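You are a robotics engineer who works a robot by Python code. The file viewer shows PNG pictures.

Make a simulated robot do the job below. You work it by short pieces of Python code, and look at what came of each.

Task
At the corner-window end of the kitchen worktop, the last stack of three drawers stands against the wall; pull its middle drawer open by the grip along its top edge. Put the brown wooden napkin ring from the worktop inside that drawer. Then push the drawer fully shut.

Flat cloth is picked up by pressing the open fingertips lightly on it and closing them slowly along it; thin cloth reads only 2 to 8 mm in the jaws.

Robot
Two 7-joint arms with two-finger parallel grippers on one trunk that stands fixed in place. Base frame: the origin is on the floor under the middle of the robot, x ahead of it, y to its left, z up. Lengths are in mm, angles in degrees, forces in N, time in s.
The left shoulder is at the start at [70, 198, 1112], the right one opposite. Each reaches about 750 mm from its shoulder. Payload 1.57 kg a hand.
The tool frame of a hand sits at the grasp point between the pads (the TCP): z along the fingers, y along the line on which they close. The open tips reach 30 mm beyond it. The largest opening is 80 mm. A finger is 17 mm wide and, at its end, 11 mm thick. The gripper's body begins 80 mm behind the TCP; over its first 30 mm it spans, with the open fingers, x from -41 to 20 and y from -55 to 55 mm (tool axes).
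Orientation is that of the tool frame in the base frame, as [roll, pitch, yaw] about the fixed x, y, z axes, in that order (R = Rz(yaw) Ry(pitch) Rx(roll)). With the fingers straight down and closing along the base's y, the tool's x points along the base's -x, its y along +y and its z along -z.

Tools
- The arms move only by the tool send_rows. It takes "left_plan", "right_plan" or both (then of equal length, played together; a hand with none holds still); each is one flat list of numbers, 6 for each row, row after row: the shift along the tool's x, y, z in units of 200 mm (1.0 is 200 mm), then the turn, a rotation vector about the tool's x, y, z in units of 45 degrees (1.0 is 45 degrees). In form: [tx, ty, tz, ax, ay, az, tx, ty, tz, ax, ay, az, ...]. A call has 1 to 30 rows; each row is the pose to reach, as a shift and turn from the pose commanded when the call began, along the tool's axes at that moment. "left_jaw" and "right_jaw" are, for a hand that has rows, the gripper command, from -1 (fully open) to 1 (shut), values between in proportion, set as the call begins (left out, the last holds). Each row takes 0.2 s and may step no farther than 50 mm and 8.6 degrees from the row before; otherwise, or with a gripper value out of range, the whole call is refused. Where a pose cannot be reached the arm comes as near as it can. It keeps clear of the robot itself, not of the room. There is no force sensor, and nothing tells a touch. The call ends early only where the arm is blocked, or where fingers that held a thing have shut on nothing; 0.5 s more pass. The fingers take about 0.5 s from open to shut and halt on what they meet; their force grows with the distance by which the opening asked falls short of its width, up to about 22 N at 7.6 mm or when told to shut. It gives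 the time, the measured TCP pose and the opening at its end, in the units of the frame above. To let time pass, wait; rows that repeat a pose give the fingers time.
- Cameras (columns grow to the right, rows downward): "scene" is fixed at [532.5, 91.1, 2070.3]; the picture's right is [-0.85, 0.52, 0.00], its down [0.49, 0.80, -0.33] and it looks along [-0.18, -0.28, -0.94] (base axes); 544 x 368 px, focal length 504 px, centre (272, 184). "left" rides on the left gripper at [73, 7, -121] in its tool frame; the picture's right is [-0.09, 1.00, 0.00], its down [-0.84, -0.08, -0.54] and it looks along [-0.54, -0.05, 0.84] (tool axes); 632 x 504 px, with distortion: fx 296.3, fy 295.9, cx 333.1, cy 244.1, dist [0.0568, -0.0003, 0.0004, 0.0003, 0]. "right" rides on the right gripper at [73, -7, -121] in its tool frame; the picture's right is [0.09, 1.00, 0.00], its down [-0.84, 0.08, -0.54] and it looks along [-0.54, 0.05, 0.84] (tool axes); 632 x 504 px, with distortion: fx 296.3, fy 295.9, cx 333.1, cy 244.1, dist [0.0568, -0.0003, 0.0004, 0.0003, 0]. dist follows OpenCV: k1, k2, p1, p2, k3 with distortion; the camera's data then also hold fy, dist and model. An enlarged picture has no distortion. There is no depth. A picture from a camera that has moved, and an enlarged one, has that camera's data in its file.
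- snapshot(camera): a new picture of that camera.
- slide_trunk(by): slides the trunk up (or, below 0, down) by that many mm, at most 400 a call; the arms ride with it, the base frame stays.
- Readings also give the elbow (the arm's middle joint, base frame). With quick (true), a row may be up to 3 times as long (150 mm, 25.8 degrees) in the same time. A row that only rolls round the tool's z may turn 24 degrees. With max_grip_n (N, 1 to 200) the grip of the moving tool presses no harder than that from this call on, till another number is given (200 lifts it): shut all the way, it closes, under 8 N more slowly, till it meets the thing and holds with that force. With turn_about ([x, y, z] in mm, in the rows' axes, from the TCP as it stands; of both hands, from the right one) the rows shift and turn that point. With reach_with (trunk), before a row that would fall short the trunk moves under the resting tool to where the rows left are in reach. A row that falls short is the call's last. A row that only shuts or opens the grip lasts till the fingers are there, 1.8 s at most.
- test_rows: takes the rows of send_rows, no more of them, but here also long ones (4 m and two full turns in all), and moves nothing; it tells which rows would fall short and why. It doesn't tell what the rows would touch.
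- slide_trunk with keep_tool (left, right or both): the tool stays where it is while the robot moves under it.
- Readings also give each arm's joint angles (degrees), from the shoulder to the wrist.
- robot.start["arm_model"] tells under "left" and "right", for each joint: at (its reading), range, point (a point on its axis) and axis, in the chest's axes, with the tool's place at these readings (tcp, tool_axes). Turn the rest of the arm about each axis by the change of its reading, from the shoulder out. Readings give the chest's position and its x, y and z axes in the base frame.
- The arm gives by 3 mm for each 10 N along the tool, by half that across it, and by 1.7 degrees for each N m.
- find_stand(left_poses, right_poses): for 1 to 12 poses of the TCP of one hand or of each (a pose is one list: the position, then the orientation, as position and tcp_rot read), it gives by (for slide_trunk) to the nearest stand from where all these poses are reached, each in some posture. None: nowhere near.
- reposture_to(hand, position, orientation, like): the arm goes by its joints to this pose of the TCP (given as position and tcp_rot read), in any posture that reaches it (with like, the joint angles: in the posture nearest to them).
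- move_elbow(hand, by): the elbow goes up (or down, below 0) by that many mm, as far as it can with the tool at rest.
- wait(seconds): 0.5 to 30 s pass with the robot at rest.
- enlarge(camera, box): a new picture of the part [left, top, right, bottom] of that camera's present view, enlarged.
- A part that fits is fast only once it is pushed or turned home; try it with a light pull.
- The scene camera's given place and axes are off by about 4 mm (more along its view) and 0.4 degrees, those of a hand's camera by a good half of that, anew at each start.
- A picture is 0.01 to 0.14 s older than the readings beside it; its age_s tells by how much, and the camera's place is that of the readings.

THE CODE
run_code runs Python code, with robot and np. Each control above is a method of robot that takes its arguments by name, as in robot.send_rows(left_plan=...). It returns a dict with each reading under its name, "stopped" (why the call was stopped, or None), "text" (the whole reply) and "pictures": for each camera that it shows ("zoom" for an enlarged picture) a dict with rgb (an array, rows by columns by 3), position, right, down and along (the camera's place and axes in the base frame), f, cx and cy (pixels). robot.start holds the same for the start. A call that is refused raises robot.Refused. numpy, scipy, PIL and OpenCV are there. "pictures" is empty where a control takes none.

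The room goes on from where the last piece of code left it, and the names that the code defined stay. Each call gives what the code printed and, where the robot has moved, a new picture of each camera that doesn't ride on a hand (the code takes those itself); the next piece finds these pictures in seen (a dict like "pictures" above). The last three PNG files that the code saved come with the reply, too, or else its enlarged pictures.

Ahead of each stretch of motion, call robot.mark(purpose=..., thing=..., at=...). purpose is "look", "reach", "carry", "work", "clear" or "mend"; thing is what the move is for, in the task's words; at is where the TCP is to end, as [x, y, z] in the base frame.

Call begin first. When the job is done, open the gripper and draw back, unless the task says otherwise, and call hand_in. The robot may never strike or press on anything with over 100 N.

Request:
begin()

```text
The code runs in /workdir/runs/start0.
t: 0.0
left_position: [329.8, 17.4, 1193.3]
left_tcp_rot: [-180.0, -0.1, -179.9]
left_gripper_width: 80.1
left_joint angles: [129.6, 20.9, -84.6, 76.9, -55.6, 115.2, -114.2]
left_elbow: [257.0, 260.8, 1271.1]
right_position: [365.3, -264.3, 1143.0]
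right_tcp_rot: [179.9, -0.1, 179.9]
right_gripper_width: 79.9
right_joint angles: [148.1, 62.8, -117.0, 90.6, -64.3, 115.3, -152.6]
right_elbow: [152.0, -408.2, 1221.5]
trunk travel left (down, up): [-686.0, 254.0]
chest position: [2.0, -0.9, 1111.3]
chest axes: [[1.0, 0.0004, -0.0022], [-0.0004, 1.0, 0.0009], [0.0022, -0.0009, 1.0]]
at 0 s; pictures: scene
```

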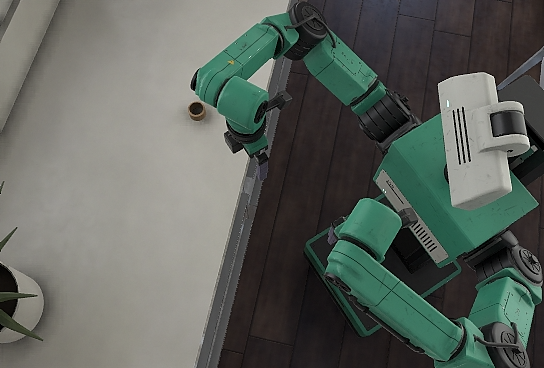

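```python
from PIL import Image
import json
print({k:v for k,v in robot.start.items() if k not in('pictures','text')})
def save(p,name,scale=1):
    im=Image.fromarray(p['rgb'])
    if scale!=1: im=im.resize((int(im.width*scale),int(im.height*scale)),Image.LANCZOS)
    im.save(name)
S={}
for c in ['scene','left','right']:
    r=robot.snapshot(camera=c)
    S[c]=r['pictures'][c]
    print(c,{k:v for k,v in S[c].items() if k!='rgb'})
    save(S[c],c+'.png',2)
```

```text
{'stopped': None, 't': 0.0, 'left_position': [329.8, 17.4, 1193.3], 'left_tcp_rot': [-180.0, -0.1, -179.9], 'left_gripper_width': 80.1, 'left_joint angles': [129.6, 20.9, -84.6, 76.9, -55.6, 115.2, -114.2], 'left_elbow': [257.0, 260.8, 1271.1], 'right_position': [365.3, -264.3, 1143.0], 'right_tcp_rot': [179.9, -0.1, 179.9], 'right_gripper_width': 79.9, 'right_joint angles': [148.1, 62.8, -117.0, 90.6, -64.3, 115.3, -152.6], 'right_elbow': [152.0, -408.2, 1221.5], 'trunk travel left (down, up)': [-686.0, 254.0], 'chest position': [2.0, -0.9, 1111.3], 'chest axes': [[1.0, 0.0004, -0.0022], [-0.0004, 1.0, 0.0009], [0.0022, -0.0009, 1.0]], 'arm_model': {'left': {'at': [129.59, 20.9, -84.6, 76.87, -55.56, 115.16, -114.18], 'range': [[-66.0, 170.0], [-23.0, 147.0], [-147.0, 147.0], [2.0, 144.0], [-164.0, 164.0], [-115.0, 115.0], [-172.0, 172.0]], 'point': [[67.5, 134.5, 0.3], [67.5, 199.4, 0.3], [121.4, 226.2, 45.0], [253.0, 262.8, 157.7], [304.9, 203.1, 211.0], [324.5, 19.7, 293.8], [324.6, 19.6, 238.8]], 'axis': [[0.0, -1.0, 0.0009], [-0.6391, 0.0007, 0.7692], [-0.7186, -0.3572, -0.5967], [0.662, -0.0886, -0.7442], [-0.3707, 0.8243, -0.4279], [0.9116, 0.4111, 0.0021], [-0.0032, 0.002, 1.0]], 'slides': [False, False, False, False, False, False, False], 'tcp': [325.1, 19.3, 83.8], 'tool_axes': [[-1.0, -0.0016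, -0.0032], [-0.0015, 1.0, -0.002], [0.0032, -0.002, -1.0]]}, 'right': {'at': [148.06, 62.81, -117.01, 90.59, -64.31, 115.28, -152.6], 'range': [[-66.0, 170.0], [-23.0, 147.0], [-147.0, 147.0], [2.0, 144.0], [-164.0, 164.0], [-115.0, 115.0], [-172.0, 172.0]], 'point': [[67.5, -132.5, 0.6], [67.5, -197.3, 0.6], [85.6, -264.0, 29.8], [150.1, -408.1, 109.9], [230.1, -394.7, 160.1], [359.0, -262.9, 243.2], [359.2, -263.0, 188.2]], 'axis': [[0.0, -1.0, 0.0009], [0.8498, -0.0005, -0.5272], [0.2409, -0.8891, 0.3892], [-0.5441, 0.2083, 0.8127], [0.8011, 0.4167, 0.4296], [-0.4605, 0.8877, -0.0023], [0.0035, -0.0008, -1.0]], 'slides': [False, False, False, False, False, False, False], 'tcp': [359.7, -263.1, 33.2], 'tool_axes': [[-1.0, -0.0002, -0.0035], [-0.0002, 1.0, -0.0008], [0.0035, -0.0008, -1.0]]}}}
scene {'position': array([ 532.5,   91.1, 2070.3]), 'right': array([-0.8513,  0.5247,  0.    ]), 'down': array([ 0.4945,  0.8022, -0.3346]), 'along': array([-0.1756, -0.2848, -0.9424]), 'f': 503.6, 'cx': 272.0, 'cy': 184.0, 'age_s': 0.091}
left {'position': array([ 258.2,   24.4, 1314.5]), 'right': array([ 9.080e-02,  9.958e-01, -3.000e-04]), 'down': array([ 0.8373, -0.0761,  0.5414]), 'along': array([ 0.5392, -0.0494, -0.8407]), 'f': 296.3, 'cx': 333.1, 'cy': 244.1, 'fy': 295.9, 'dist': array([ 0.0568, -0.0003,  0.0004,  0.0003,  0.    ]), 'model': 'radial', 'age_s': 0.041}
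right {'position': array([ 292.9, -270.5, 1263.7]), 'right': array([-0.0938,  0.9956,  0.0014]), 'down': array([0.8361, 0.0781, 0.5429]), 'along': array([ 0.5405,  0.0521, -0.8397]), 'f': 296.3, 'cx': 333.1, 'cy': 244.1, 'fy': 295.9, 'dist': array([ 0.0568, -0.0003,  0.0004,  0.0003,  0.    ]), 'model': 'radial', 'age_s': 0.043}
at 0 s; pictures: scene.png, left.png, right.png
```

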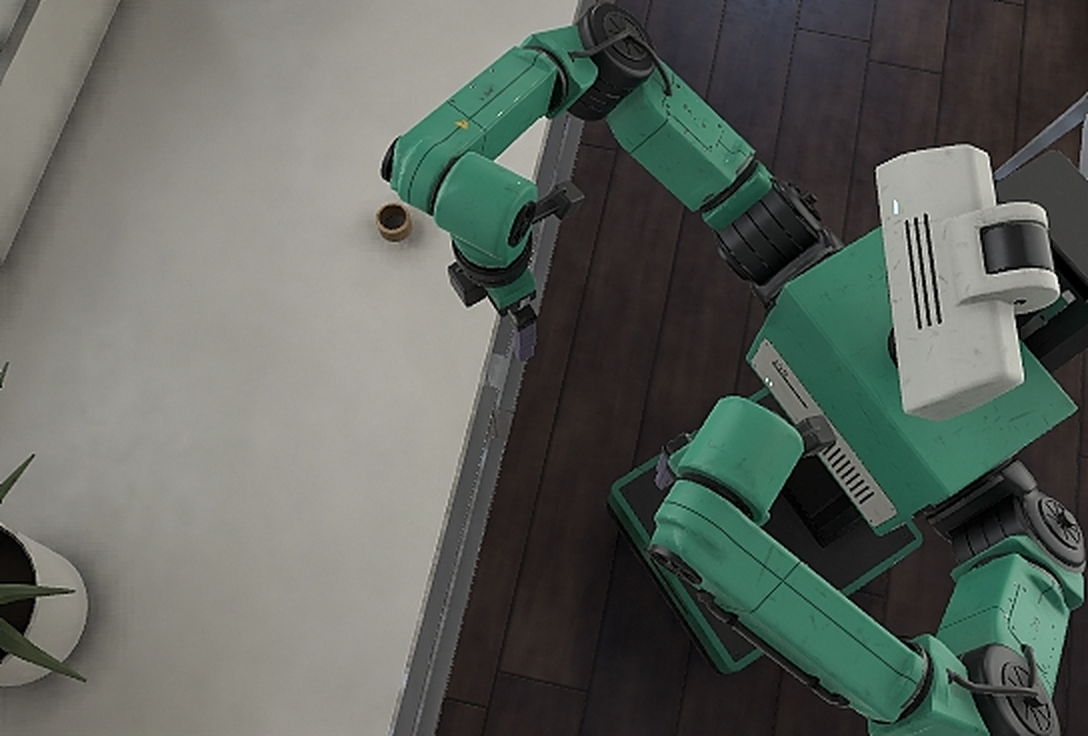

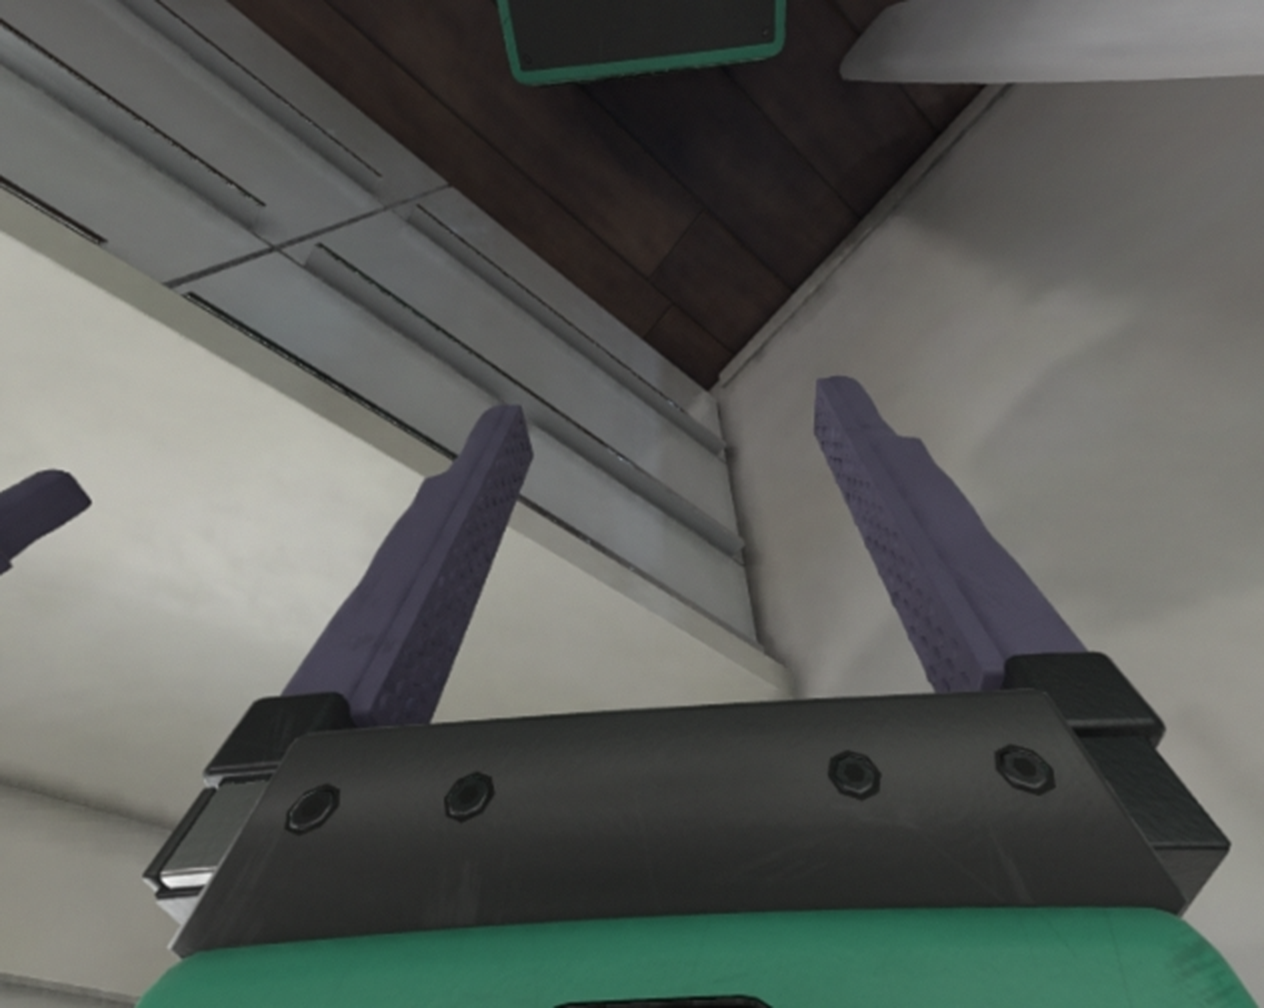

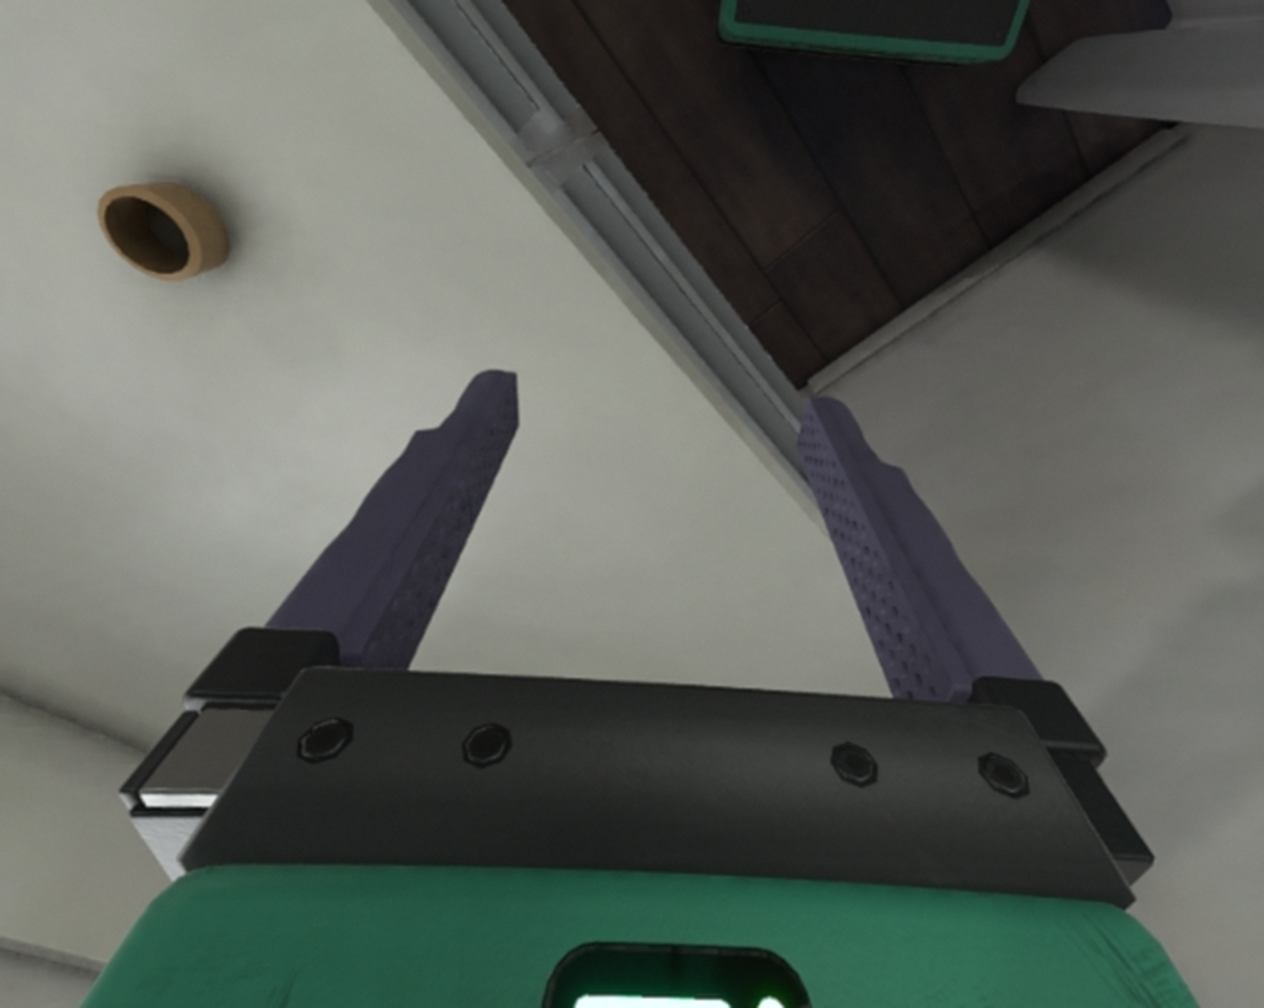

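```python
import cv2
from scipy.spatial.transform import Rotation as Ro
def ray(p,u,v):
    f=p['f'];fy=p.get('fy',f)
    if 'dist' in p and p['dist'] is not None:
        K=np.array([[f,0,p['cx']],[0,fy,p['cy']],[0,0,1.]])
        x,y=cv2.undistortPoints(np.array([[[u,v]]],float),K,np.array(p['dist'],float))[0,0]
    else:
        x=(u-p['cx'])/f;y=(v-p['cy'])/fy
    d=np.array(p['along'])+x*np.array(p['right'])+y*np.array(p['down'])
    return np.array(p['position'],float),d/np.linalg.norm(d)
def atz(p,u,v,z):
    o,d=ray(p,u,v);return o+d*(z-o[2])/d[2]
def tri(*obs):
    A=np.zeros((3,3));b=np.zeros(3);rs=[]
    for p,u,v in obs:
        o,d=ray(p,u,v);M=np.eye(3)-np.outer(d,d);A+=M;b+=M@o;rs.append((o,M))
    X=np.linalg.solve(A,b)
    return X,[round(float(np.linalg.norm(M@(X-o))),1) for o,M in rs]
def proj(p,X):
    X=np.array(X,float)-p['position'];z=X@p['along'];x=X@p['right']/z;y=X@p['down']/z
    if 'dist' in p and p['dist'] is not None:
        k1,k2,p1,p2,k3=p['dist'];r=x*x+y*y;k=1+k1*r+k2*r*r+k3*r**3
        x,y=x*k+2*p1*x*y+p2*(r+2*x*x),y*k+p1*(r+2*y*y)+2*p2*x*y
    return np.array([p['cx']+p['f']*x,p['cy']+p.get('fy',p['f'])*y])
np.set_printoptions(precision=1,suppress=True)
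Z={}
def zoom(c,box,name):
    r=robot.enlarge(camera=c,box=box);p=r['pictures']['zoom'];Z[name]=p;save(p,name+'.png');print(name,p['rgb'].shape,p['f'],p['cx'],p['cy']);return p
zoom('left',[60,70,240,210],'a')
zoom('left',[250,160,430,350],'b')
zoom('right',[220,20,360,140],'c')
print(tri((S['left'],714/2,388/2),(S['right'],802/2,389/2)))
print(atz(S['left'],714/2,388/2,0))
```

```text
a (504, 632, 3) 1085.7 961.9 624.3
b (504, 632, 3) 790.2 297.8 223.5
c (504, 632, 3) 1299.2 501.8 954.9
(array([804.3,  83.2,  34.7]), [9.1, 9.1])
[829.3  85.9   0. ]
at 0 s; pictures: a.png, b.png, c.png
```

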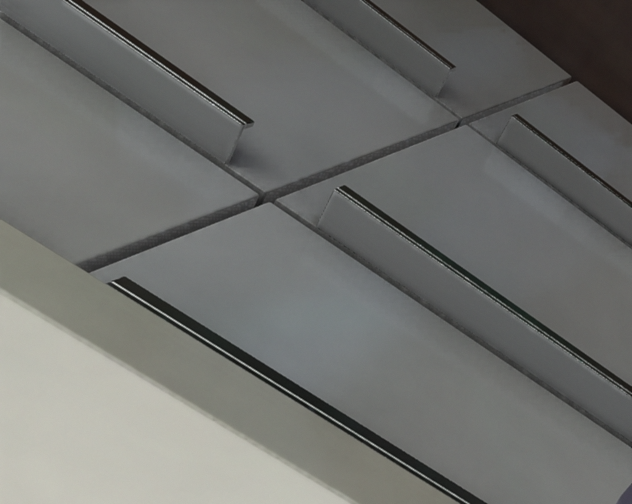

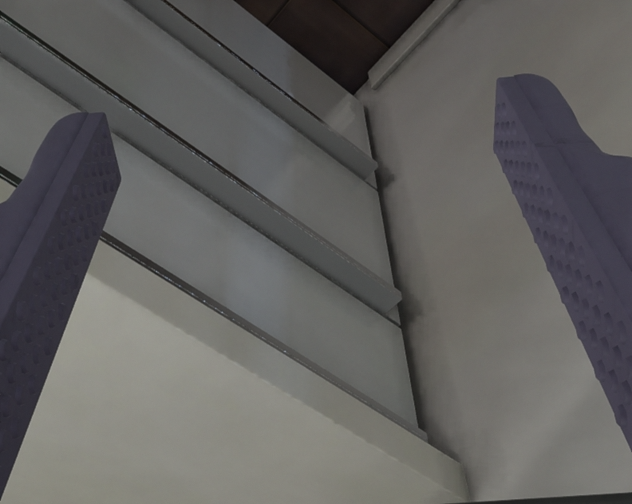

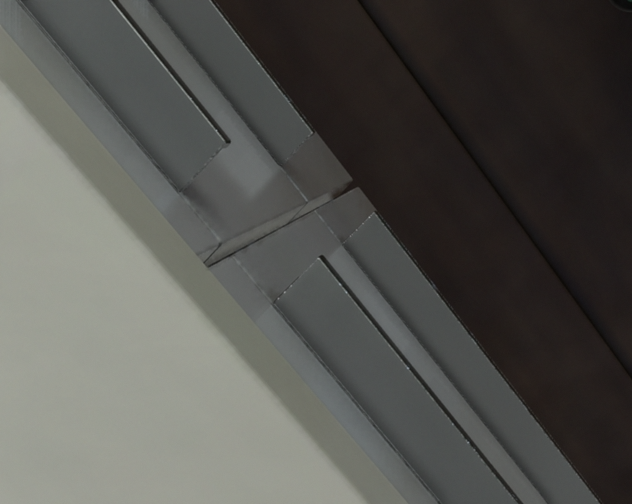

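```python
zoom('left',[105,80,185,144],'a2')
zoom('left',[330,240,410,304],'b2')
zoom('scene',[215,140,305,230],'s2')
```

```text
a2 (504, 632, 3) 2375.5 1775.3 1280.3
b2 (504, 632, 3) 2336.9 26.2 32.1
s2 (368, 544, 3) 2059.1 321.1 179.9
at 0 s; pictures: a2.png, b2.png, s2.png
```

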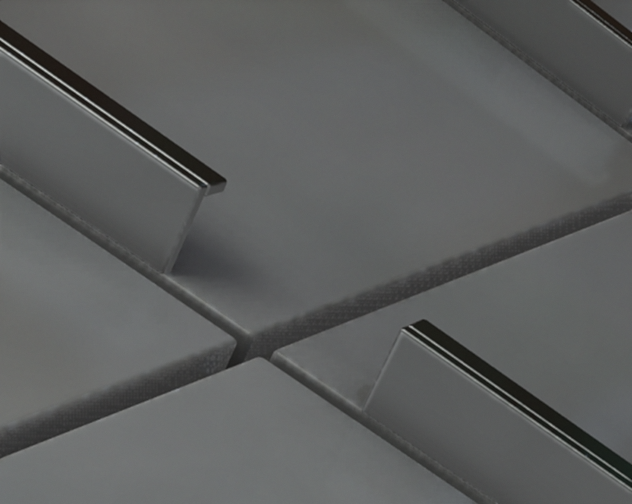

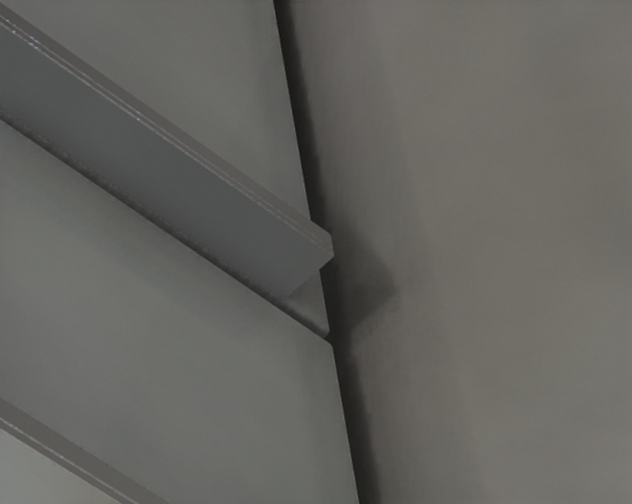

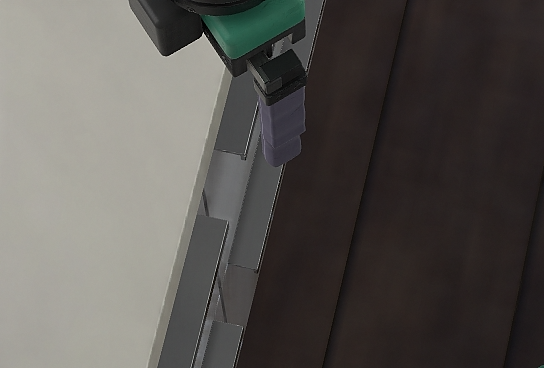

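```python
print('top tab', tri((Z['a'],112,283),(Z['c'],320,258)), tri((Z['a'],112,283),(Z['s2'],226,219)), tri((Z['c'],320,258),(Z['s2'],226,219)))
print('mid tab', tri((Z['a2'],403,328),(Z['c'],320,258)), tri((Z['a2'],403,328),(Z['s2'],226,219)))
print('mid tab', tri((Z['a2'],403,328),(Z['c'],373,213)), tri((Z['a2'],403,328),(Z['s2'],244,326)))
print('bot tab', tri((Z['a'],513,117),(Z['c'],373,213)), tri((Z['a'],513,117),(Z['s2'],244,326)))
print('root', tri((Z['a2'],365,408),(Z['c'],273,303)))
print('nb mid tab', tri((Z['a2'],206,188),(Z['c'],225,145)), tri((Z['a2'],206,188),(Z['s2'],243,156)))
print('nb root', tri((Z['a2'],166,271),(Z['c'],180,191)))
print('bottom corner', tri((Z['a'],577,81),(Z['c'],358,187)))
zoom('right',[40,75,130,155],'r1')
zoom('scene',[177,93,217,129],'r2')
zoom('scene',[180,220,290,368],'s3')
```

```text
top tab (array([ 335.4, -311.5,  893.8]), [8.1, 8.1]) (array([ 357.9, -284. ,  905.4]), [22.8, 22.8]) (array([ 347. , -336.9,  686.5]), [0.7, 0.7])
mid tab (array([ 349.3, -338.3,  669.1]), [1.1, 1.1]) (array([ 347.9, -339. ,  672.9]), [3.3, 3.3])
mid tab (array([ 335.4, -312.6,  716.7]), [8.2, 8.2]) (array([ 360.4, -267.6,  752.8]), [31.0, 31.0])
bot tab (array([ 350.8, -340.6,  377.2]), [2.1, 2.1]) (array([ 347.8, -331.1,  409.8]), [3.7, 3.7])
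root (array([ 367.9, -357.6,  666.6]), [1.2, 1.2])
nb mid tab (array([ 313.6, -376.4,  665.1]), [0.8, 0.8]) (array([ 312.1, -375.5,  669.9]), [2.6, 2.6])
nb root (array([ 331. , -394.2,  666.8]), [1.0, 1.0])
bottom corner (array([ 352.3, -375. ,   96.8]), [2.4, 2.4])
r1 (504, 632, 3) 1917.5 1847.8 1053.0
r2 (368, 544, 3) 5147.7 1038.7 930.2
s3 (368, 544, 3) 1252.1 364.0 -89.5
at 0 s; pictures: r1.png, r2.png, s3.png
```

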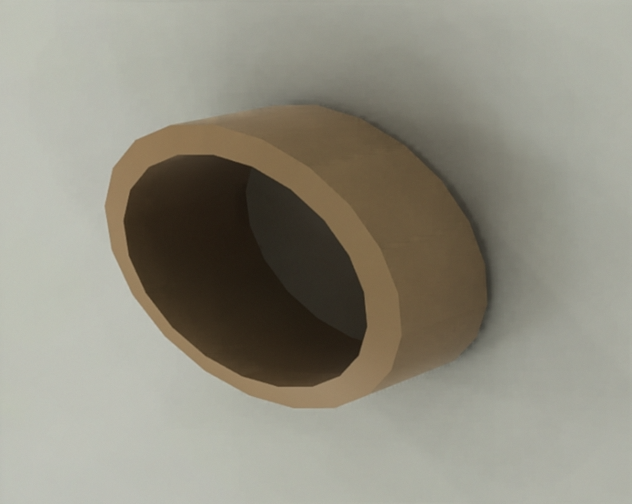

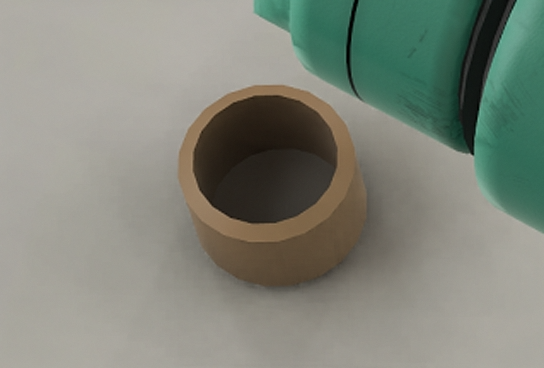

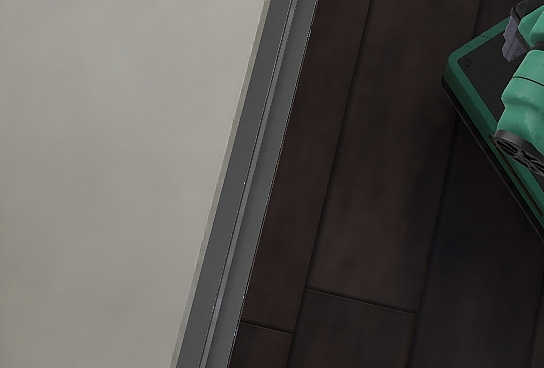

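```python
for z in (665,668,671):
    A=atz(Z['a2'],403,328,z);B=atz(Z['b2'],333,255,z);print(z,A,B,np.degrees(np.arctan2(*(B-A)[1::-1])),np.linalg.norm(B-A), atz(Z['b2'],285,298,z))
    print(' scene',atz(Z['s2'],226,219,z),atz(Z['s3'],200,367,z),atz(Z['s3'],292,0,z))
    print(' right',atz(Z['c'],320,258,z),atz(Z['c'],520,500,z))
# ring
X,e=tri((Z['r1'],252,267),(Z['r2'],265,162));print('ring top',X,e)
for p,pts in((Z['r1'],[(106,205),(135,140),(212,124),(305,165),(385,250),(401,340),(375,393),(295,407),(200,367),(130,288)]),(Z['r2'],[(178,165),(200,110),(250,86),(300,90),(345,125),(355,175),(320,225),(265,243),(205,222)])):
    P=np.array([atz(p,u,v,X[2])[:2] for u,v in pts])
    s=np.linalg.lstsq(np.c_[2*P,np.ones(len(P))],(P**2).sum(1),rcond=None)[0];print(s[:2],2*np.sqrt(s[2]+s[0]**2+s[1]**2))
for z in range(880,930,5):
    P=np.array([atz(Z['r1'],u,v,z)[:2] for u,v in[(318,106),(400,140),(465,215),(487,290),(470,345)]])
    P2=np.array([atz(Z['r2'],u,v,z)[:2] for u,v in[(210,256),(250,283),(290,287),(340,263),(366,215)]])
    print(z,np.linalg.norm(P-X[:2],axis=1),np.linalg.norm(P2-X[:2],axis=1))
for z in (880,890,900,910,920):
    print(z,'edge L',atz(Z['a'],0,290,z),atz(Z['a'],342,503,z),atz(Z['b'],90,272,z),atz(Z['b'],465,497,z),'R',atz(Z['c'],0,82,z),atz(Z['c'],368,503,z),'S',atz(Z['s3'],265,0,z),atz(Z['s3'],169,367,z))
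```

```text
665 [ 351.  -340.5  665. ] [777.6  85.4 665. ] 44.95295569325121 602.7646103370839 [795.5  67.9 665. ]
 scene [ 344.5 -344.1  665. ] [685.9  10.5 665. ] [ 399.7 -283.6  665. ]
 right [ 348.5 -338.8  665. ] [ 436.2 -248.   665. ]
668 [ 350.6 -338.8  668. ] [775.2  85.1 668. ] 44.952955693251205 599.980478187721 [793.   67.7 668. ]
 scene [ 344.9 -343.2  668. ] [685.6  10.7 668. ] [ 400.  -282.8  668. ]
 right [ 348.3 -338.5  668. ] [ 435.5 -248.1  668. ]
671 [ 350.1 -337.1  671. ] [772.8  84.8 671. ] 44.9529556932512 597.1963460383581 [790.5  67.5 671. ]
 scene [ 345.3 -342.2  671. ] [685.3  10.8 671. ] [ 400.3 -282.   671. ]
 right [ 348.  -338.2  671. ] [ 434.7 -248.2  671. ]
ring top [ 378.4 -523.7  932.7] [1.3, 1.3]
[ 379.4 -521.6] 43.985025667931545
[ 377.6 -524.7] 44.072811884342755
880 [22.9 11.7  4.1 14.8 24.9] [22.  12.3  6.4 11.7 22.8]
885 [21.2 12.   7.3 14.9 23.4] [20.9 12.9  8.9 12.6 21.9]
890 [19.9 13.2 10.6 15.8 22.4] [20.2 14.  11.4 14.  21.3]
895 [19.3 15.2 14.  17.4 22. ] [19.8 15.4 14.  15.7 21. ]
900 [19.3 17.6 17.4 19.4 22.2] [19.8 17.2 16.6 17.6 21.1]
905 [20.  20.4 20.8 21.9 23. ] [20.2 19.1 19.2 19.7 21.5]
910 [21.3 23.3 24.2 24.6 24.2] [20.9 21.2 21.8 22.  22.2]
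915 [23.1 26.4 27.6 27.4 26. ] [21.9 23.4 24.5 24.3 23.2]
920 [25.3 29.5 31.  30.4 28.1] [23.2 25.7 27.1 26.6 24.5]
925 [27.8 32.8 34.5 33.5 30.4] [24.7 28.1 29.7 29.1 26. ]
880 edge L [ 344.9 -367.4  880. ] [ 448.1 -269.5  880. ] [ 563.2 -145.6  880. ] [822.3 114.2 880. ] R [ 297.7 -393.1  880. ] [ 389.6 -299.4  880. ] S [ 442.6 -240.2  880. ] [686.    8.3 880. ]
890 edge L [ 342.9 -358.4  890. ] [ 443.7 -262.7  890. ] [ 556.2 -141.7  890. ] [809.3 112.1 890. ] R [ 297.5 -389.9  890. ] [ 387.1 -298.7  890. ] S [ 443.4 -237.4  890. ] [684.7   9.  890. ]
900 edge L [ 340.9 -349.4  900. ] [ 439.4 -256.   900. ] [ 549.1 -137.8  900. ] [796.3 110.  900. ] R [ 297.4 -386.7  900. ] [ 384.6 -297.9  900. ] S [ 444.2 -234.6  900. ] [683.4   9.7 900. ]
910 edge L [ 338.9 -340.4  910. ] [ 435.  -249.2  910. ] [ 542.1 -133.9  910. ] [783.3 108.  910. ] R [ 297.3 -383.5  910. ] [ 382.1 -297.2  910. ] S [ 444.9 -231.8  910. ] [682.1  10.4 910. ]
920 edge L [ 336.9 -331.4  920. ] [ 430.6 -242.4  920. ] [ 535.1 -130.   920. ] [770.3 105.9 920. ] R [ 297.2 -380.3  920. ] [ 379.5 -296.4  920. ] S [ 445.7 -229.1  920. ] [680.8  11.1 920. ]
at 0 s; pictures: none, as the robot has not moved
```

```python
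th=np.radians(45.6);U=np.array([np.cos(th),np.sin(th),0]);N=np.array([-np.sin(th),np.cos(th),0]);UP=np.array([0,0,1.])
def K(X): return np.array([X@U,X@N,X[2]])
def W(u,n,z): return u*U+n*N+z*UP
for nm,a,b in (('grey tip',(841,74),(1018,95)),('base FR',(520,82),(724,40)),('base FL',(780,52),(1008,60)),('grey 2',(885,8),(1080,40)),('skirt',(1005,88),(1188,128))):
    X,e=tri((S['left'],a[0]/2,a[1]/2),(S['right'],b[0]/2,b[1]/2));print(nm,X,e,K(X))
print(tri((S['left'],260,41),(S['scene'],305,247)))
zoom('left',[380,0,632,160],'g1')
zoom('right',[440,0,632,140],'g2')
zoom('scene',[290,60,544,330],'g3')
```

```text
grey tip [248.8 334.2   7.1] [5.4, 5.4] [412.9  56.1   7.1]
base FR [ 220.8 -194.8  205.2] [1.2, 1.2] [  15.3 -294.   205.2]
base FL [218.5 190.6 241.2] [2.1, 2.1] [289.1 -22.8 241.2]
grey 2 [170.7 399.2   8.4] [3.3, 3.3] [404.7 157.3   8.4]
skirt [288.7 575.2 104.7] [15.3, 15.3] [612.9 196.2 104.7]
(array([ 221.4, -184. ,  263.1]), [0.5, 0.5])
g1 (504, 632, 3) 787.5 -120.1 671.2
g2 (504, 632, 3) 1040.8 -360.3 837.5
g3 (368, 544, 3) 686.4 173.3 169.0
at 0 s; pictures: g1.png, g2.png, g3.png
```

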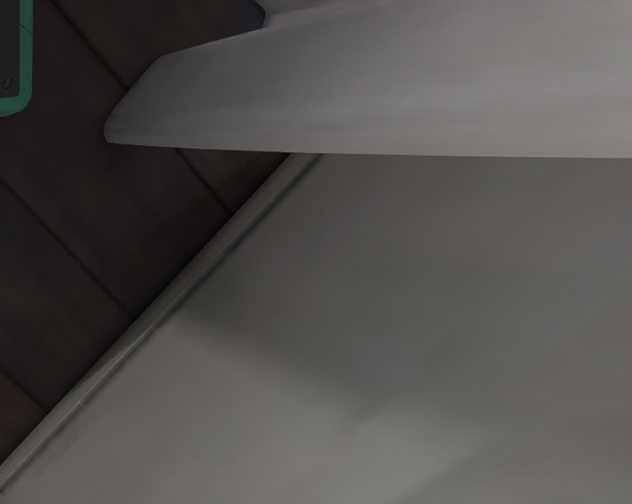

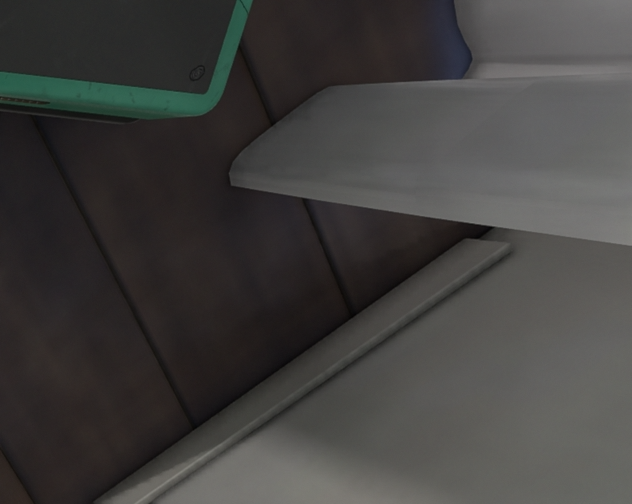

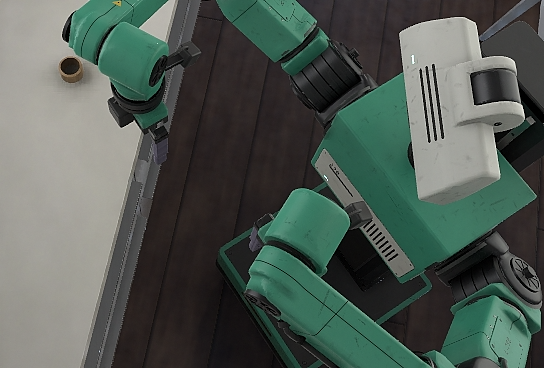

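```python
from scipy.optimize import least_squares
AM=robot.start['arm_model']
CP=np.array(robot.start['chest position']);CA=np.array(robot.start['chest axes']).T
def fk(h,q,dz=0):
    m=AM[h];R=np.eye(3);t=np.zeros(3);pts=[]
    for i in range(7):
        p=np.array(m['point'][i]);a=np.array(m['axis'][i]);a=a/np.linalg.norm(a)
        pts.append(R@p+t)
        Ri=Ro.from_rotvec(a*np.radians(q[i]-m['at'][i])).as_matrix()
        t=R@(p-Ri@p)+t;R=R@Ri
    pts.append(R@np.array(m['tcp'])+t)
    pts=np.array(pts)@CA.T+CP+[0,0,dz]
    return pts,CA@R@np.array(m['tool_axes']).T
def ik(h,P,R,q0,dz=0,w=1e-3):
    rg=np.array(AM[h]['range'],float)
    q0=np.clip(q0,rg[:,0]+.01,rg[:,1]-.01)
    def f(q):
        p,r=fk(h,q,dz);return np.r_[p[-1]-P,200*Ro.from_matrix(r@R.T).as_rotvec(),w*(q-q0)]
    s=least_squares(f,q0,bounds=(rg[:,0],rg[:,1]),max_nfev=60)
    return s.x,np.linalg.norm(s.fun[:6])
def frame(z,y):
    z=np.array(z,float);z/=np.linalg.norm(z);y=np.array(y,float);y-=z*(y@z);y/=np.linalg.norm(y);return np.c_[np.cross(y,z),y,z]
def rpy(R): return Ro.from_matrix(R).as_euler('xyz',degrees=True)
print(fk('left',AM['left']['at'])[0]);print(fk('right',AM['right']['at'])[0])
print(fk('left',[0,0,0,90,0,0,0]))
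rng=np.random.default_rng(0)
def sols(h,P,R,dz,n=25):
    rg=np.array(AM[h]['range'],float);out=[]
    for i in range(n):
        q,e=ik(h,P,R,rng.uniform(rg[:,0],rg[:,1]),dz)
        if e<1: out.append(q)
    out.sort(key=lambda q:fk(h,q,dz)[0][3][2])
    for q in out: print('  ',q,'elbow',fk(h,q,dz)[0][3],K(fk(h,q,dz)[0][3]))
for s in (1,-1):
    print(s);sols('left',W(260,-476,663),frame(-N,s*UP),-150)
```

```text
[[  69.4  133.6 1111.6]
 [  69.4  198.5 1111.6]
 [ 123.4  225.3 1156.2]
 [ 255.2  261.9 1268.7]
 [ 307.3  202.1 1321.8]
 [ 327.1   18.7 1404.4]
 [ 327.1   18.6 1349.4]
 [ 327.3   18.5 1194.4]]
[[  69.6 -133.4 1111.6]
 [  69.6 -198.2 1111.6]
 [  87.8 -264.9 1140.7]
 [ 152.5 -409.  1220.5]
 [ 232.6 -395.7 1270.5]
 [ 361.6 -263.9 1353.5]
 [ 361.7 -263.9 1298.5]
 [ 361.9 -263.9 1143.5]]
(array([[  69.4,  133.6, 1111.6],
       [  69.5,  198.5, 1111.5],
       [  69.4,  198.5, 1036.6],
       [  97.3,  198.5,  861.7],
       [ 188.5,  198.6,  833.9],
       [ 382.4,  256. ,  833.9],
       [ 437.4,  256.1,  834. ],
       [ 592.4,  256.2,  834. ]]), array([[-0., -0.,  1.],
       [-0.,  1.,  0.],
       [-1.,  0., -0.]]))
1
   [   7.8   -6.5  -37.2   83.9   59.4   -7.9 -149.6] elbow [124.8 153.7 720.4] [197.2  18.4 720.4]
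   [  10.    -3.8  -44.    80.7   39.2   -0.7 -125. ] elbow [132.3 162.8 720.8] [208.9  19.4 720.8]
   [  9.9  -5.4 -44.9  73.7   6.9   5.5 -93.7] elbow [131.1 155.6 721.6] [202.9  15.2 721.6]
   [   5.6  -10.1  -31.7   84.4   64.2  -12.9 -159.3] elbow [116.9 140.3 721.6] [182.   14.6 721.6]
   [   4.   -13.5  -27.4   84.5   65.4  -17.  -164.9] elbow [110.8 127.6 723.9] [168.7  10.1 723.9]
   [  6.7 -13.3 -32.5  63.5 -40.4  15.9 -58.4] elbow [120.6 126.5 726.1] [174.8   2.4 726.1]
   [   1.7  -19.7  -20.5   84.5   64.9  -23.4 -172. ] elbow [102.6 105.1 730.5] [146.9   0.3 730.5]
   [  28.1    9.7  -54.    67.2 -158.5  -11.2   96.9] elbow [201.7 218.5 748.7] [297.2   8.7 748.7]
   [  28.3    9.8  -54.4   67.  -157.3  -11.4   96. ] elbow [202.4 218.7 749.1] [297.9   8.4 749.1]
   [  62.6    8.9 -118.8   59.6  -75.2  -43.7   70.8] elbow [285.7 213.1 834.2] [352.2 -55.1 834.2]
-1
   [ 10.2  -3.8 -45.   79.1  30.9   1.1  63.6] elbow [132.7 162.2 721. ] [208.7  18.6 721. ]
   [  9.8  -5.7 -44.7  73.1   4.2   6.   88.7] elbow [130.8 154.5 721.7] [201.9  14.7 721.7]
   [  9.3  -6.8 -43.2  70.7  -5.9   7.9  97.2] elbow [129.1 149.9 722.2] [197.4  12.6 722.2]
   [  8.7  -8.3 -41.1  68.5 -15.6   9.9 105. ] elbow [127.2 144.6 722.9] [192.3  10.3 722.9]
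   [  2.1 -18.5 -21.8  84.5  65.1 -22.2   9.2] elbow [103.9 109.5 729. ] [150.9   2.4 729. ]
   [  27.1    9.4  -52.3   68.4 -164.    -9.9  -79. ] elbow [198.7 217.5 746.7] [294.4  10.2 746.7]
   [  27.1    9.4  -52.3   68.4 -164.    -9.9  -79. ] elbow [198.7 217.5 746.7] [294.4  10.2 746.7]
   [  27.1    9.4  -52.3   68.4 -164.    -9.9  -79. ] elbow [198.7 217.5 746.7] [294.4  10.2 746.7]
   [  27.1    9.4  -52.3   68.4 -164.    -9.9  -79. ] elbow [198.7 217.5 746.7] [294.4  10.2 746.7]
   [  29.4   10.1  -56.4   65.9 -152.1  -12.6  -87.6] elbow [205.5 219.7 751.2] [300.7   6.8 751.2]
   [ 32.7  13.5 -67.8  84.5 114.6  16.9  11. ] elbow [212.9 232.  757.8] [314.7  10.2 757.8]
   [  40.1   12.5  -77.1   60.5 -116.4  -23.6 -106.1] elbow [235.  226.3 774.4] [326.1  -9.6 774.4]
   [ 45.9  15.4 -85.9  84.3 117.   29.4  23.9] elbow [249.2 238.2 790.3] [344.5 -11.3 790.3]
   [  47.2   12.7  -90.5   59.4 -101.2  -30.1 -109.9] elbow [252.6 226.5 791.6] [338.6 -22.  791.6]
   [ 47.4  15.4 -87.9  84.2 117.6  30.7  25.1] elbow [253.  237.9 794.4] [347.  -14.3 794.4]
   [ 48.8  15.3 -89.7  84.2 118.1  31.9  26.2] elbow [256.4 237.5 798. ] [349.1 -17.  798. ]
   [ 50.4  15.1 -91.9  84.1 118.8  33.3  27.4] elbow [260.4 236.8 802.5] [351.4 -20.4 802.5]
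at 0 s; pictures: none, as the robot has not moved
```

```python
RA=frame(-N,UP)
dz=-140
q=np.array([10,-5,-45,74,7,5,-94.])
for n in (-476,-400,-340,-270,-200):
    q,e=ik('left',W(270,n,663),RA,q,dz,w=0.01);p,_=fk('left',q,dz);print(n,q,round(e,1),'elbow',K(p[3]),'j5',K(p[4]))
q0=np.array(AM['left']['at'])
qg,e=ik('left',W(270,-390,663),RA,np.array([0,0,-45,90,0,5,-94.]),dz,w=0.01);print(qg,e)
for s in np.linspace(0,1,11):
    p,R=fk('left',q0+(qg-q0)*s);print(round(s,1),'elbow',p[3],K(p[3]),'wrist',K(p[5]),'tip',K(p[-1]+30*R[:,2]))
# right arm
def Rdown(yaw): return Ro.from_euler('z',yaw,degrees=True).as_matrix()@np.diag([-1.,1,-1])
for yaw in (-45,0,45):
    q=np.array(AM['right']['at']);print('yaw',yaw)
    for P in ([378,-523,1010],[378,-523,940],[378,-523,1000],W(0,-480,1000),W(90,-375,950),W(90,-375,800),W(90,-375,650),W(90,-375,540),W(90,-375,440)):
        q,e=ik('right',np.array(P),Rdown(yaw),q,dz,w=0.01);p,_=fk('right',q,dz);print('  ',np.array(P),q,round(e,1),'elbow',K(p[3]))
r=robot.find_stand(left_poses=[list(W(270,-476,663))+list(rpy(RA)),list(W(270,-206,663))+list(rpy(RA))],right_poses=[[378,-523,940]+list(rpy(Rdown(0))),[378,-523,1000]+list(rpy(Rdown(0))),list(W(90,-375,440))+list(rpy(Rdown(45)))]);print(r['text'])
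```

```text
-476 [ 11.9  -4.2 -45.8  70.6   8.8   8.  -93.1] 0.0 elbow [212.   12.5 733.1] j5 [214.1 -74.  693. ]
-400 [ -1.5   8.  -44.6  90.7   5.4   6.  -90.8] 0.0 elbow [210.7  90.7 721. ] j5 [212.9   2.8 683.9]
-340 [-11.6  17.1 -42.4 102.3   3.9   7.7 -89.4] 0.0 elbow [210.  148.8 728.1] j5 [212.3  62.1 688.4]
-270 [-24.2  27.1 -37.8 112.5   3.   13.  -88.5] 0.0 elbow [208.8 211.6 752.6] j5 [211.5 128.9 705.1]
-200 [-38.8  35.9 -30.5 119.    3.   21.7 -88.4] 0.0 elbow [207.5 264.8 792.3] j5 [210.7 190.2 732.9]
[ -3.3   9.4 -44.2  92.5   3.4   6.4 -89. ] 0.0005702371190578852
0.0 elbow [ 255.2  261.9 1268.7] [ 365.7    0.9 1268.7] wrist [ 242.2 -220.7 1404.4] tip [ 242.2 -221.  1164.4]
0.1 elbow [ 286.5  257.2 1224. ] [ 384.2  -24.8 1224. ] wrist [ 267.6 -252.3 1356.5] tip [ 189.9 -252.1 1129.5]
0.2 elbow [ 307.1  252.7 1173.2] [ 395.4  -42.6 1173.2] wrist [ 289.7 -277.  1303.8] tip [ 138.5 -274.9 1117.5]
0.3 elbow [ 315.8  248.2 1118.8] [ 398.3  -52.  1118.8] wrist [ 308.2 -294.7 1246.8] tip [ 101.  -296.8 1125.7]
0.4 elbow [ 312.1  243.9 1063.6] [ 392.6  -52.3 1063.6] wrist [ 322.5 -305.1 1185.6] tip [  86.9 -323.9 1143.9]
0.5 elbow [ 295.9  239.6 1010.5] [ 378.3  -43.8 1010.5] wrist [ 331.6 -307.5 1121.2] tip [  99.8 -358.4 1156.8]
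0.6 elbow [268.2 235.5 962.1] [355.9 -26.8 962.1] wrist [ 334.7 -301.2 1054.4] tip [ 136.1 -397.3 1148.8]
0.7 elbow [230.2 231.5 921. ] [326.4  -2.5 921. ] wrist [ 330.7 -285.7  986.8] tip [ 185.5 -433.  1108.6]
0.8 elbow [183.7 227.6 889.5] [291.1  28.  889.5] wrist [ 318.8 -260.4  920.5] tip [ 233.8 -455.  1032.4]
0.9 elbow [131.1 223.8 869.1] [251.7  62.9 869.1] wrist [ 298.5 -225.   858.3] tip [ 265.9 -453.   925.9]
1.0 elbow [ 75.2 220.1 861.1] [209.9 100.3 861.1] wrist [ 269.9 -180.   802.9] tip [ 270. -420.  803.]
yaw -45
   [ 378 -523 1010] [ 155.6   58.6 -147.    36.9  -75.7  115.  -169.5] 0.7 elbow [-183.2 -389.6 1092.2]
   [ 378 -523  940] [ 159.3   71.1 -147.    53.4  -82.   109.2 -161.6] 0.0 elbow [-219.4 -390.1 1052.3]
   [ 378 -523 1000] [ 155.6   60.9 -144.8   39.6  -78.   114.7 -168. ] 0.0 elbow [-189.6 -390.5 1085.5]
   [ 342.9 -335.8 1000. ] [ 170.    67.8 -142.5   88.7  -66.3  115.  -121.6] 8.1 elbow [-224.9 -375.  1076.3]
   [ 330.9 -198.1  950. ] [ 163.4   57.8 -139.   109.7  -53.7   97.2  -96.7] 0.0 elbow [-193.  -374.3 1108. ]
   [ 330.9 -198.1  800. ] [ 148.5   64.4 -147.   122.7  -72.1   77.6  -90.4] 0.0 elbow [-190.8 -401.1 1063. ]
   [ 330.9 -198.1  650. ] [ 119.2   57.4 -147.   117.1  -89.8   55.1  -83.1] 0.0 elbow [-139.2 -430.  1023.2]
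   [ 330.9 -198.1  540. ] [  96.9   45.4 -145.4  101.7  -96.6   39.7  -78.1] 0.0 elbow [ -80.5 -439.4  971.3]
   [ 330.9 -198.1  440. ] [  76.4   34.8 -142.4   79.9  -94.8   29.3  -81.3] 0.0 elbow [ -42.  -423.8  899.8]
yaw 0
   [ 378 -523 1010] [ 170.    74.9 -139.8   72.   -89.4  115.  -172. ] 96.3 elbow [-237.2 -379.2 1049. ]
   [ 378 -523  940] [ 170.    80.9 -146.    77.8  -93.   110.7 -172. ] 85.8 elbow [-244.8 -382.4 1021.5]
   [ 378 -523 1000] [ 170.    76.2 -140.1   73.1  -90.2  115.  -172. ] 94.5 elbow [-239.  -379.8 1043.7]
   [ 342.9 -335.8 1000. ] [ 170.    67.8 -142.5   88.7  -66.3  115.  -166.6] 8.1 elbow [-224.9 -375.  1076.3]
   [ 330.9 -198.1  950. ] [ 163.3   57.8 -139.   109.7  -53.7   97.2 -141.7] 0.0 elbow [-193.  -374.3 1108. ]
   [ 330.9 -198.1  800. ] [ 148.5   64.4 -147.   122.7  -72.1   77.6 -135.4] 0.0 elbow [-190.7 -401.1 1063.1]
   [ 330.9 -198.1  650. ] [ 119.2   57.3 -147.   117.1  -89.8   55.1 -128.1] 0.0 elbow [-139.1 -430.  1023.2]
   [ 330.9 -198.1  540. ] [  96.9   45.4 -145.4  101.7  -96.6   39.7 -123.1] 0.0 elbow [ -80.4 -439.4  971.3]
   [ 330.9 -198.1  440. ] [  76.4   34.7 -142.4   79.9  -94.8   29.3 -126.3] 0.0 elbow [ -42.  -423.8  899.8]
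yaw 45
   [ 378 -523 1010] [ 170.    78.4 -136.5   93.4  -90.4  115.  -172. ] 215.0 elbow [-242.6 -379.8 1036. ]
   [ 378 -523  940] [ 168.5   78.7 -147.    99.2  -96.8  108.  -172. ] 204.7 elbow [-240.9 -383.3 1029.3]
   [ 378 -523 1000] [ 170.    79.  -137.4   94.5  -91.2  115.  -172. ] 213.5 elbow [-243.3 -380.2 1033.1]
   [ 342.9 -335.8 1000. ] [ 152.6   74.8 -115.5  106.4  -70.3  115.  -172. ] 101.3 elbow [-224.1 -389.6 1045.6]
   [ 330.9 -198.1  950. ] [ 112.7   63.8  -79.3  109.3  -69.2  115.  -172. ] 9.2 elbow [-158.8 -424.2 1028.4]
   [ 330.9 -198.1  800. ] [  73.8   70.5  -64.3  122.9  -90.   102.4 -172. ] 9.6 elbow [-180.8 -423.2  953.3]
   [ 330.9 -198.1  650. ] [ 119.2   57.  -146.9  117.4  -90.4   55.1 -172. ] 1.8 elbow [-137.8 -430.2 1023.7]
   [ 330.9 -198.1  540. ] [  96.9   45.4 -145.3  101.7  -96.6   39.7 -168.1] 0.0 elbow [ -80.4 -439.4  971.3]
   [ 330.9 -198.1  440. ] [  76.4   34.8 -142.3   79.9  -94.8   29.3 -171.3] 0.0 elbow [ -42.  -423.8  899.7]
by: -100.0
at 0 s; pictures: scene
```

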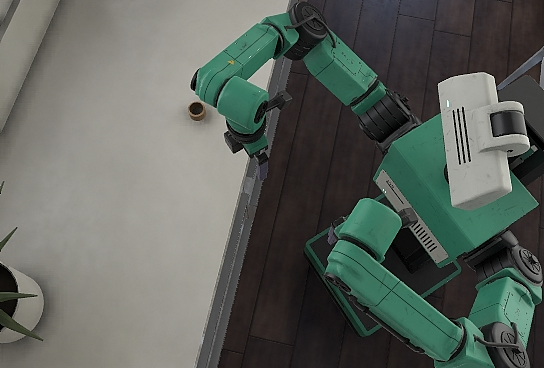

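```python
from scipy.spatial.transform import Slerp
st=dict(robot.start)
def pose(h,s=None):
    s=s or st
    return np.array(s[h+'_position'],float),Ro.from_euler('xyz',s[h+'_tcp_rot'],degrees=True).as_matrix()
def rows(P0,R0,poses):
    out=[]
    for P,R in poses:
        out+=list(R0.T@(P-P0)/200)+list(np.degrees(Ro.from_matrix(R0.T@R).as_rotvec())/45)
    return [float(x) for x in out]
def interp(P0,R0,P1,R1,ss):
    sl=Slerp([0,1],Ro.from_matrix([R0,R1]));return [(P0+(P1-P0)*s,sl(min(1,s)).as_matrix()) for s in ss]
dz=-110
P0,R0=pose('left')
RB=frame(-N,-UP)
for nm,R1 in (('A',RA),('B',RB)):
    ps=interp(P0,R0,W(270,-400,663-dz),R1,np.linspace(0,1,21)[1:])
    r=robot.test_rows(left_plan=rows(P0,R0,ps));print(nm,r['text'],[k for k in r])
    q=np.array(AM['left']['at'])
    for i,(P,R) in enumerate(ps):
        q,e=ik('left',P,R,q,0,w=0.02)
        if i%3==1: print('  ',q,round(e,1),K(fk('left',q)[0][3]))
    for n in (-440,-476,-400,-340,-270,-200):
        q,e=ik('left',W(270,n,663),R1,q,dz,w=0.02);p,_=fk('left',q,dz);print(n,q,round(e,1),'elbow',K(p[3]),'j5',K(p[4]))
```

```text
A left hand would fall short: row 16, 17, 18, 19, 20 (row 16: joint 5 at its end (1 is at the shoulder); short by 8.0 mm and 3.0 degrees; another posture of the arm reaches the last pose; with reach_with the robot looks for a place from which the rows are in reach) ['stopped', 'text', 'left hand would fall short', 'pictures']
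   [ 128.2   20.9  -85.9   86.4  -65.3  108.  -120.8] 0.0 [ 368.6   -2.  1263.7]
   [ 126.3   20.6  -89.4  101.5  -81.    96.6 -125.6] 0.0 [ 372.    -7.5 1256. ]
   [ 124.4   17.7  -96.8  114.4 -100.8   86.  -125. ] 0.0 [ 369.5  -22.6 1248.1]
   [ 121.3   10.1 -108.9  122.4 -126.9   80.  -118.8] 0.0 [ 356.5  -54.3 1234.2]
   [ 114.2   -1.2 -125.5  122.  -157.1   81.  -111.9] 0.0 [ 334.5  -97.3 1199. ]
   [ 111.8  -23.  -143.1  109.4 -164.    79.8 -103.8] 30.7 [ 260.8 -143.9 1173.8]
   [ 103.9  -23.  -144.5   96.9 -164.    68.7 -125.6] 101.4 [ 265.9 -148.4 1143.5]
-440 [ 101.4  -23.  -143.6   86.9 -164.    59.9 -130.2] 99.8 elbow [ 266.4 -149.4 1023.7] j5 [ 238.7 -209.3  954.8]
-476 [  97.8  -23.  -142.5   76.3 -164.    51.1 -135.5] 98.3 elbow [ 266.6 -150.2 1010.2] j5 [ 243.9 -219.9  949.2]
-400 [ 103.9  -23.  -144.5   96.9 -164.    68.7 -125.6] 101.4 elbow [ 265.9 -148.4 1033.5] j5 [ 234.1 -197.   957.9]
-340 [ 105.6  -23.  -145.5  109.8 -164.    80.7 -120.3] 104.2 elbow [ 265.5 -147.6 1039.9] j5 [ 229.  -178.7  957.4]
-270 [ 104.5  -23.  -147.   122.  -164.    93.9 -115.8] 108.7 elbow [ 266.7 -147.9 1035.3] j5 [ 225.4 -157.9  949.9]
-200 [ 102.1  -23.  -147.   133.3 -164.   106.  -113.8] 116.9 elbow [ 267.5 -148.8 1025.6] j5 [ 220.1 -138.   943.6]
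B every row is in reach ['stopped', 'text', 'every row is in reach', 'pictures']
   [ 123.9   28.1  -84.4   88.3  -59.3  101.7 -108.9] 0.0 [ 391.7   17.2 1243.9]
   [ 115.    38.4  -85.6  103.9  -68.1   81.3 -101.7] 0.0 [ 420.2   45.5 1203.7]
   [105.5  46.4 -89.4 115.3 -81.9  59.9 -94. ] 0.0 [ 435.7   70.2 1163.4]
   [  94.5   49.9  -94.6  120.5 -104.7   39.3  -80.4] 0.0 [ 441.4   80.8 1123.8]
   [  71.4   48.7  -87.7  119.4 -142.2   27.9  -58.2] 0.0 [ 434.9   81.7 1053.5]
   [  29.6   38.7  -60.   106.7 -164.    13.5  -65.6] 0.0 [369.7 102.9 935.8]
   [  16.6   20.9  -51.1   77.9 -164.   -16.2  -79.4] 0.0 [299.6  76.4 885.4]
-440 [  23.4   13.8  -53.4   67.2 -164.   -17.2  -78.5] 0.0 elbow [296.9  34.5 780.5] j5 [314.9 -44.8 730.6]
-476 [  30.     6.4  -55.5   54.9 -164.   -19.7  -77.1] 0.0 elbow [291.5  -6.5 792.2] j5 [311.4 -83.4 739.5]
-400 [  17.7   21.4  -53.    76.9 -159.6  -17.1  -82.5] 0.0 elbow [303.1  74.8 777.3] j5 [319.5  -4.8 727.2]
-340 [   8.6   31.6  -50.3   88.7 -156.8  -18.8  -85.3] 0.0 elbow [306.8 131.6 782.7] j5 [322.1  53.5 730.2]
-270 [  -2.1   43.   -46.9   98.4 -153.5  -24.3  -87.9] 0.0 elbow [309.9 189.7 804.4] j5 [324.5 116.7 744.8]
-200 [ -13.    54.1  -43.7  104.  -149.5  -33.3  -90.6] 0.0 elbow [315.1 235.2 839.1] j5 [328.5 172.  768.9]
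at 0 s; pictures: scene
```

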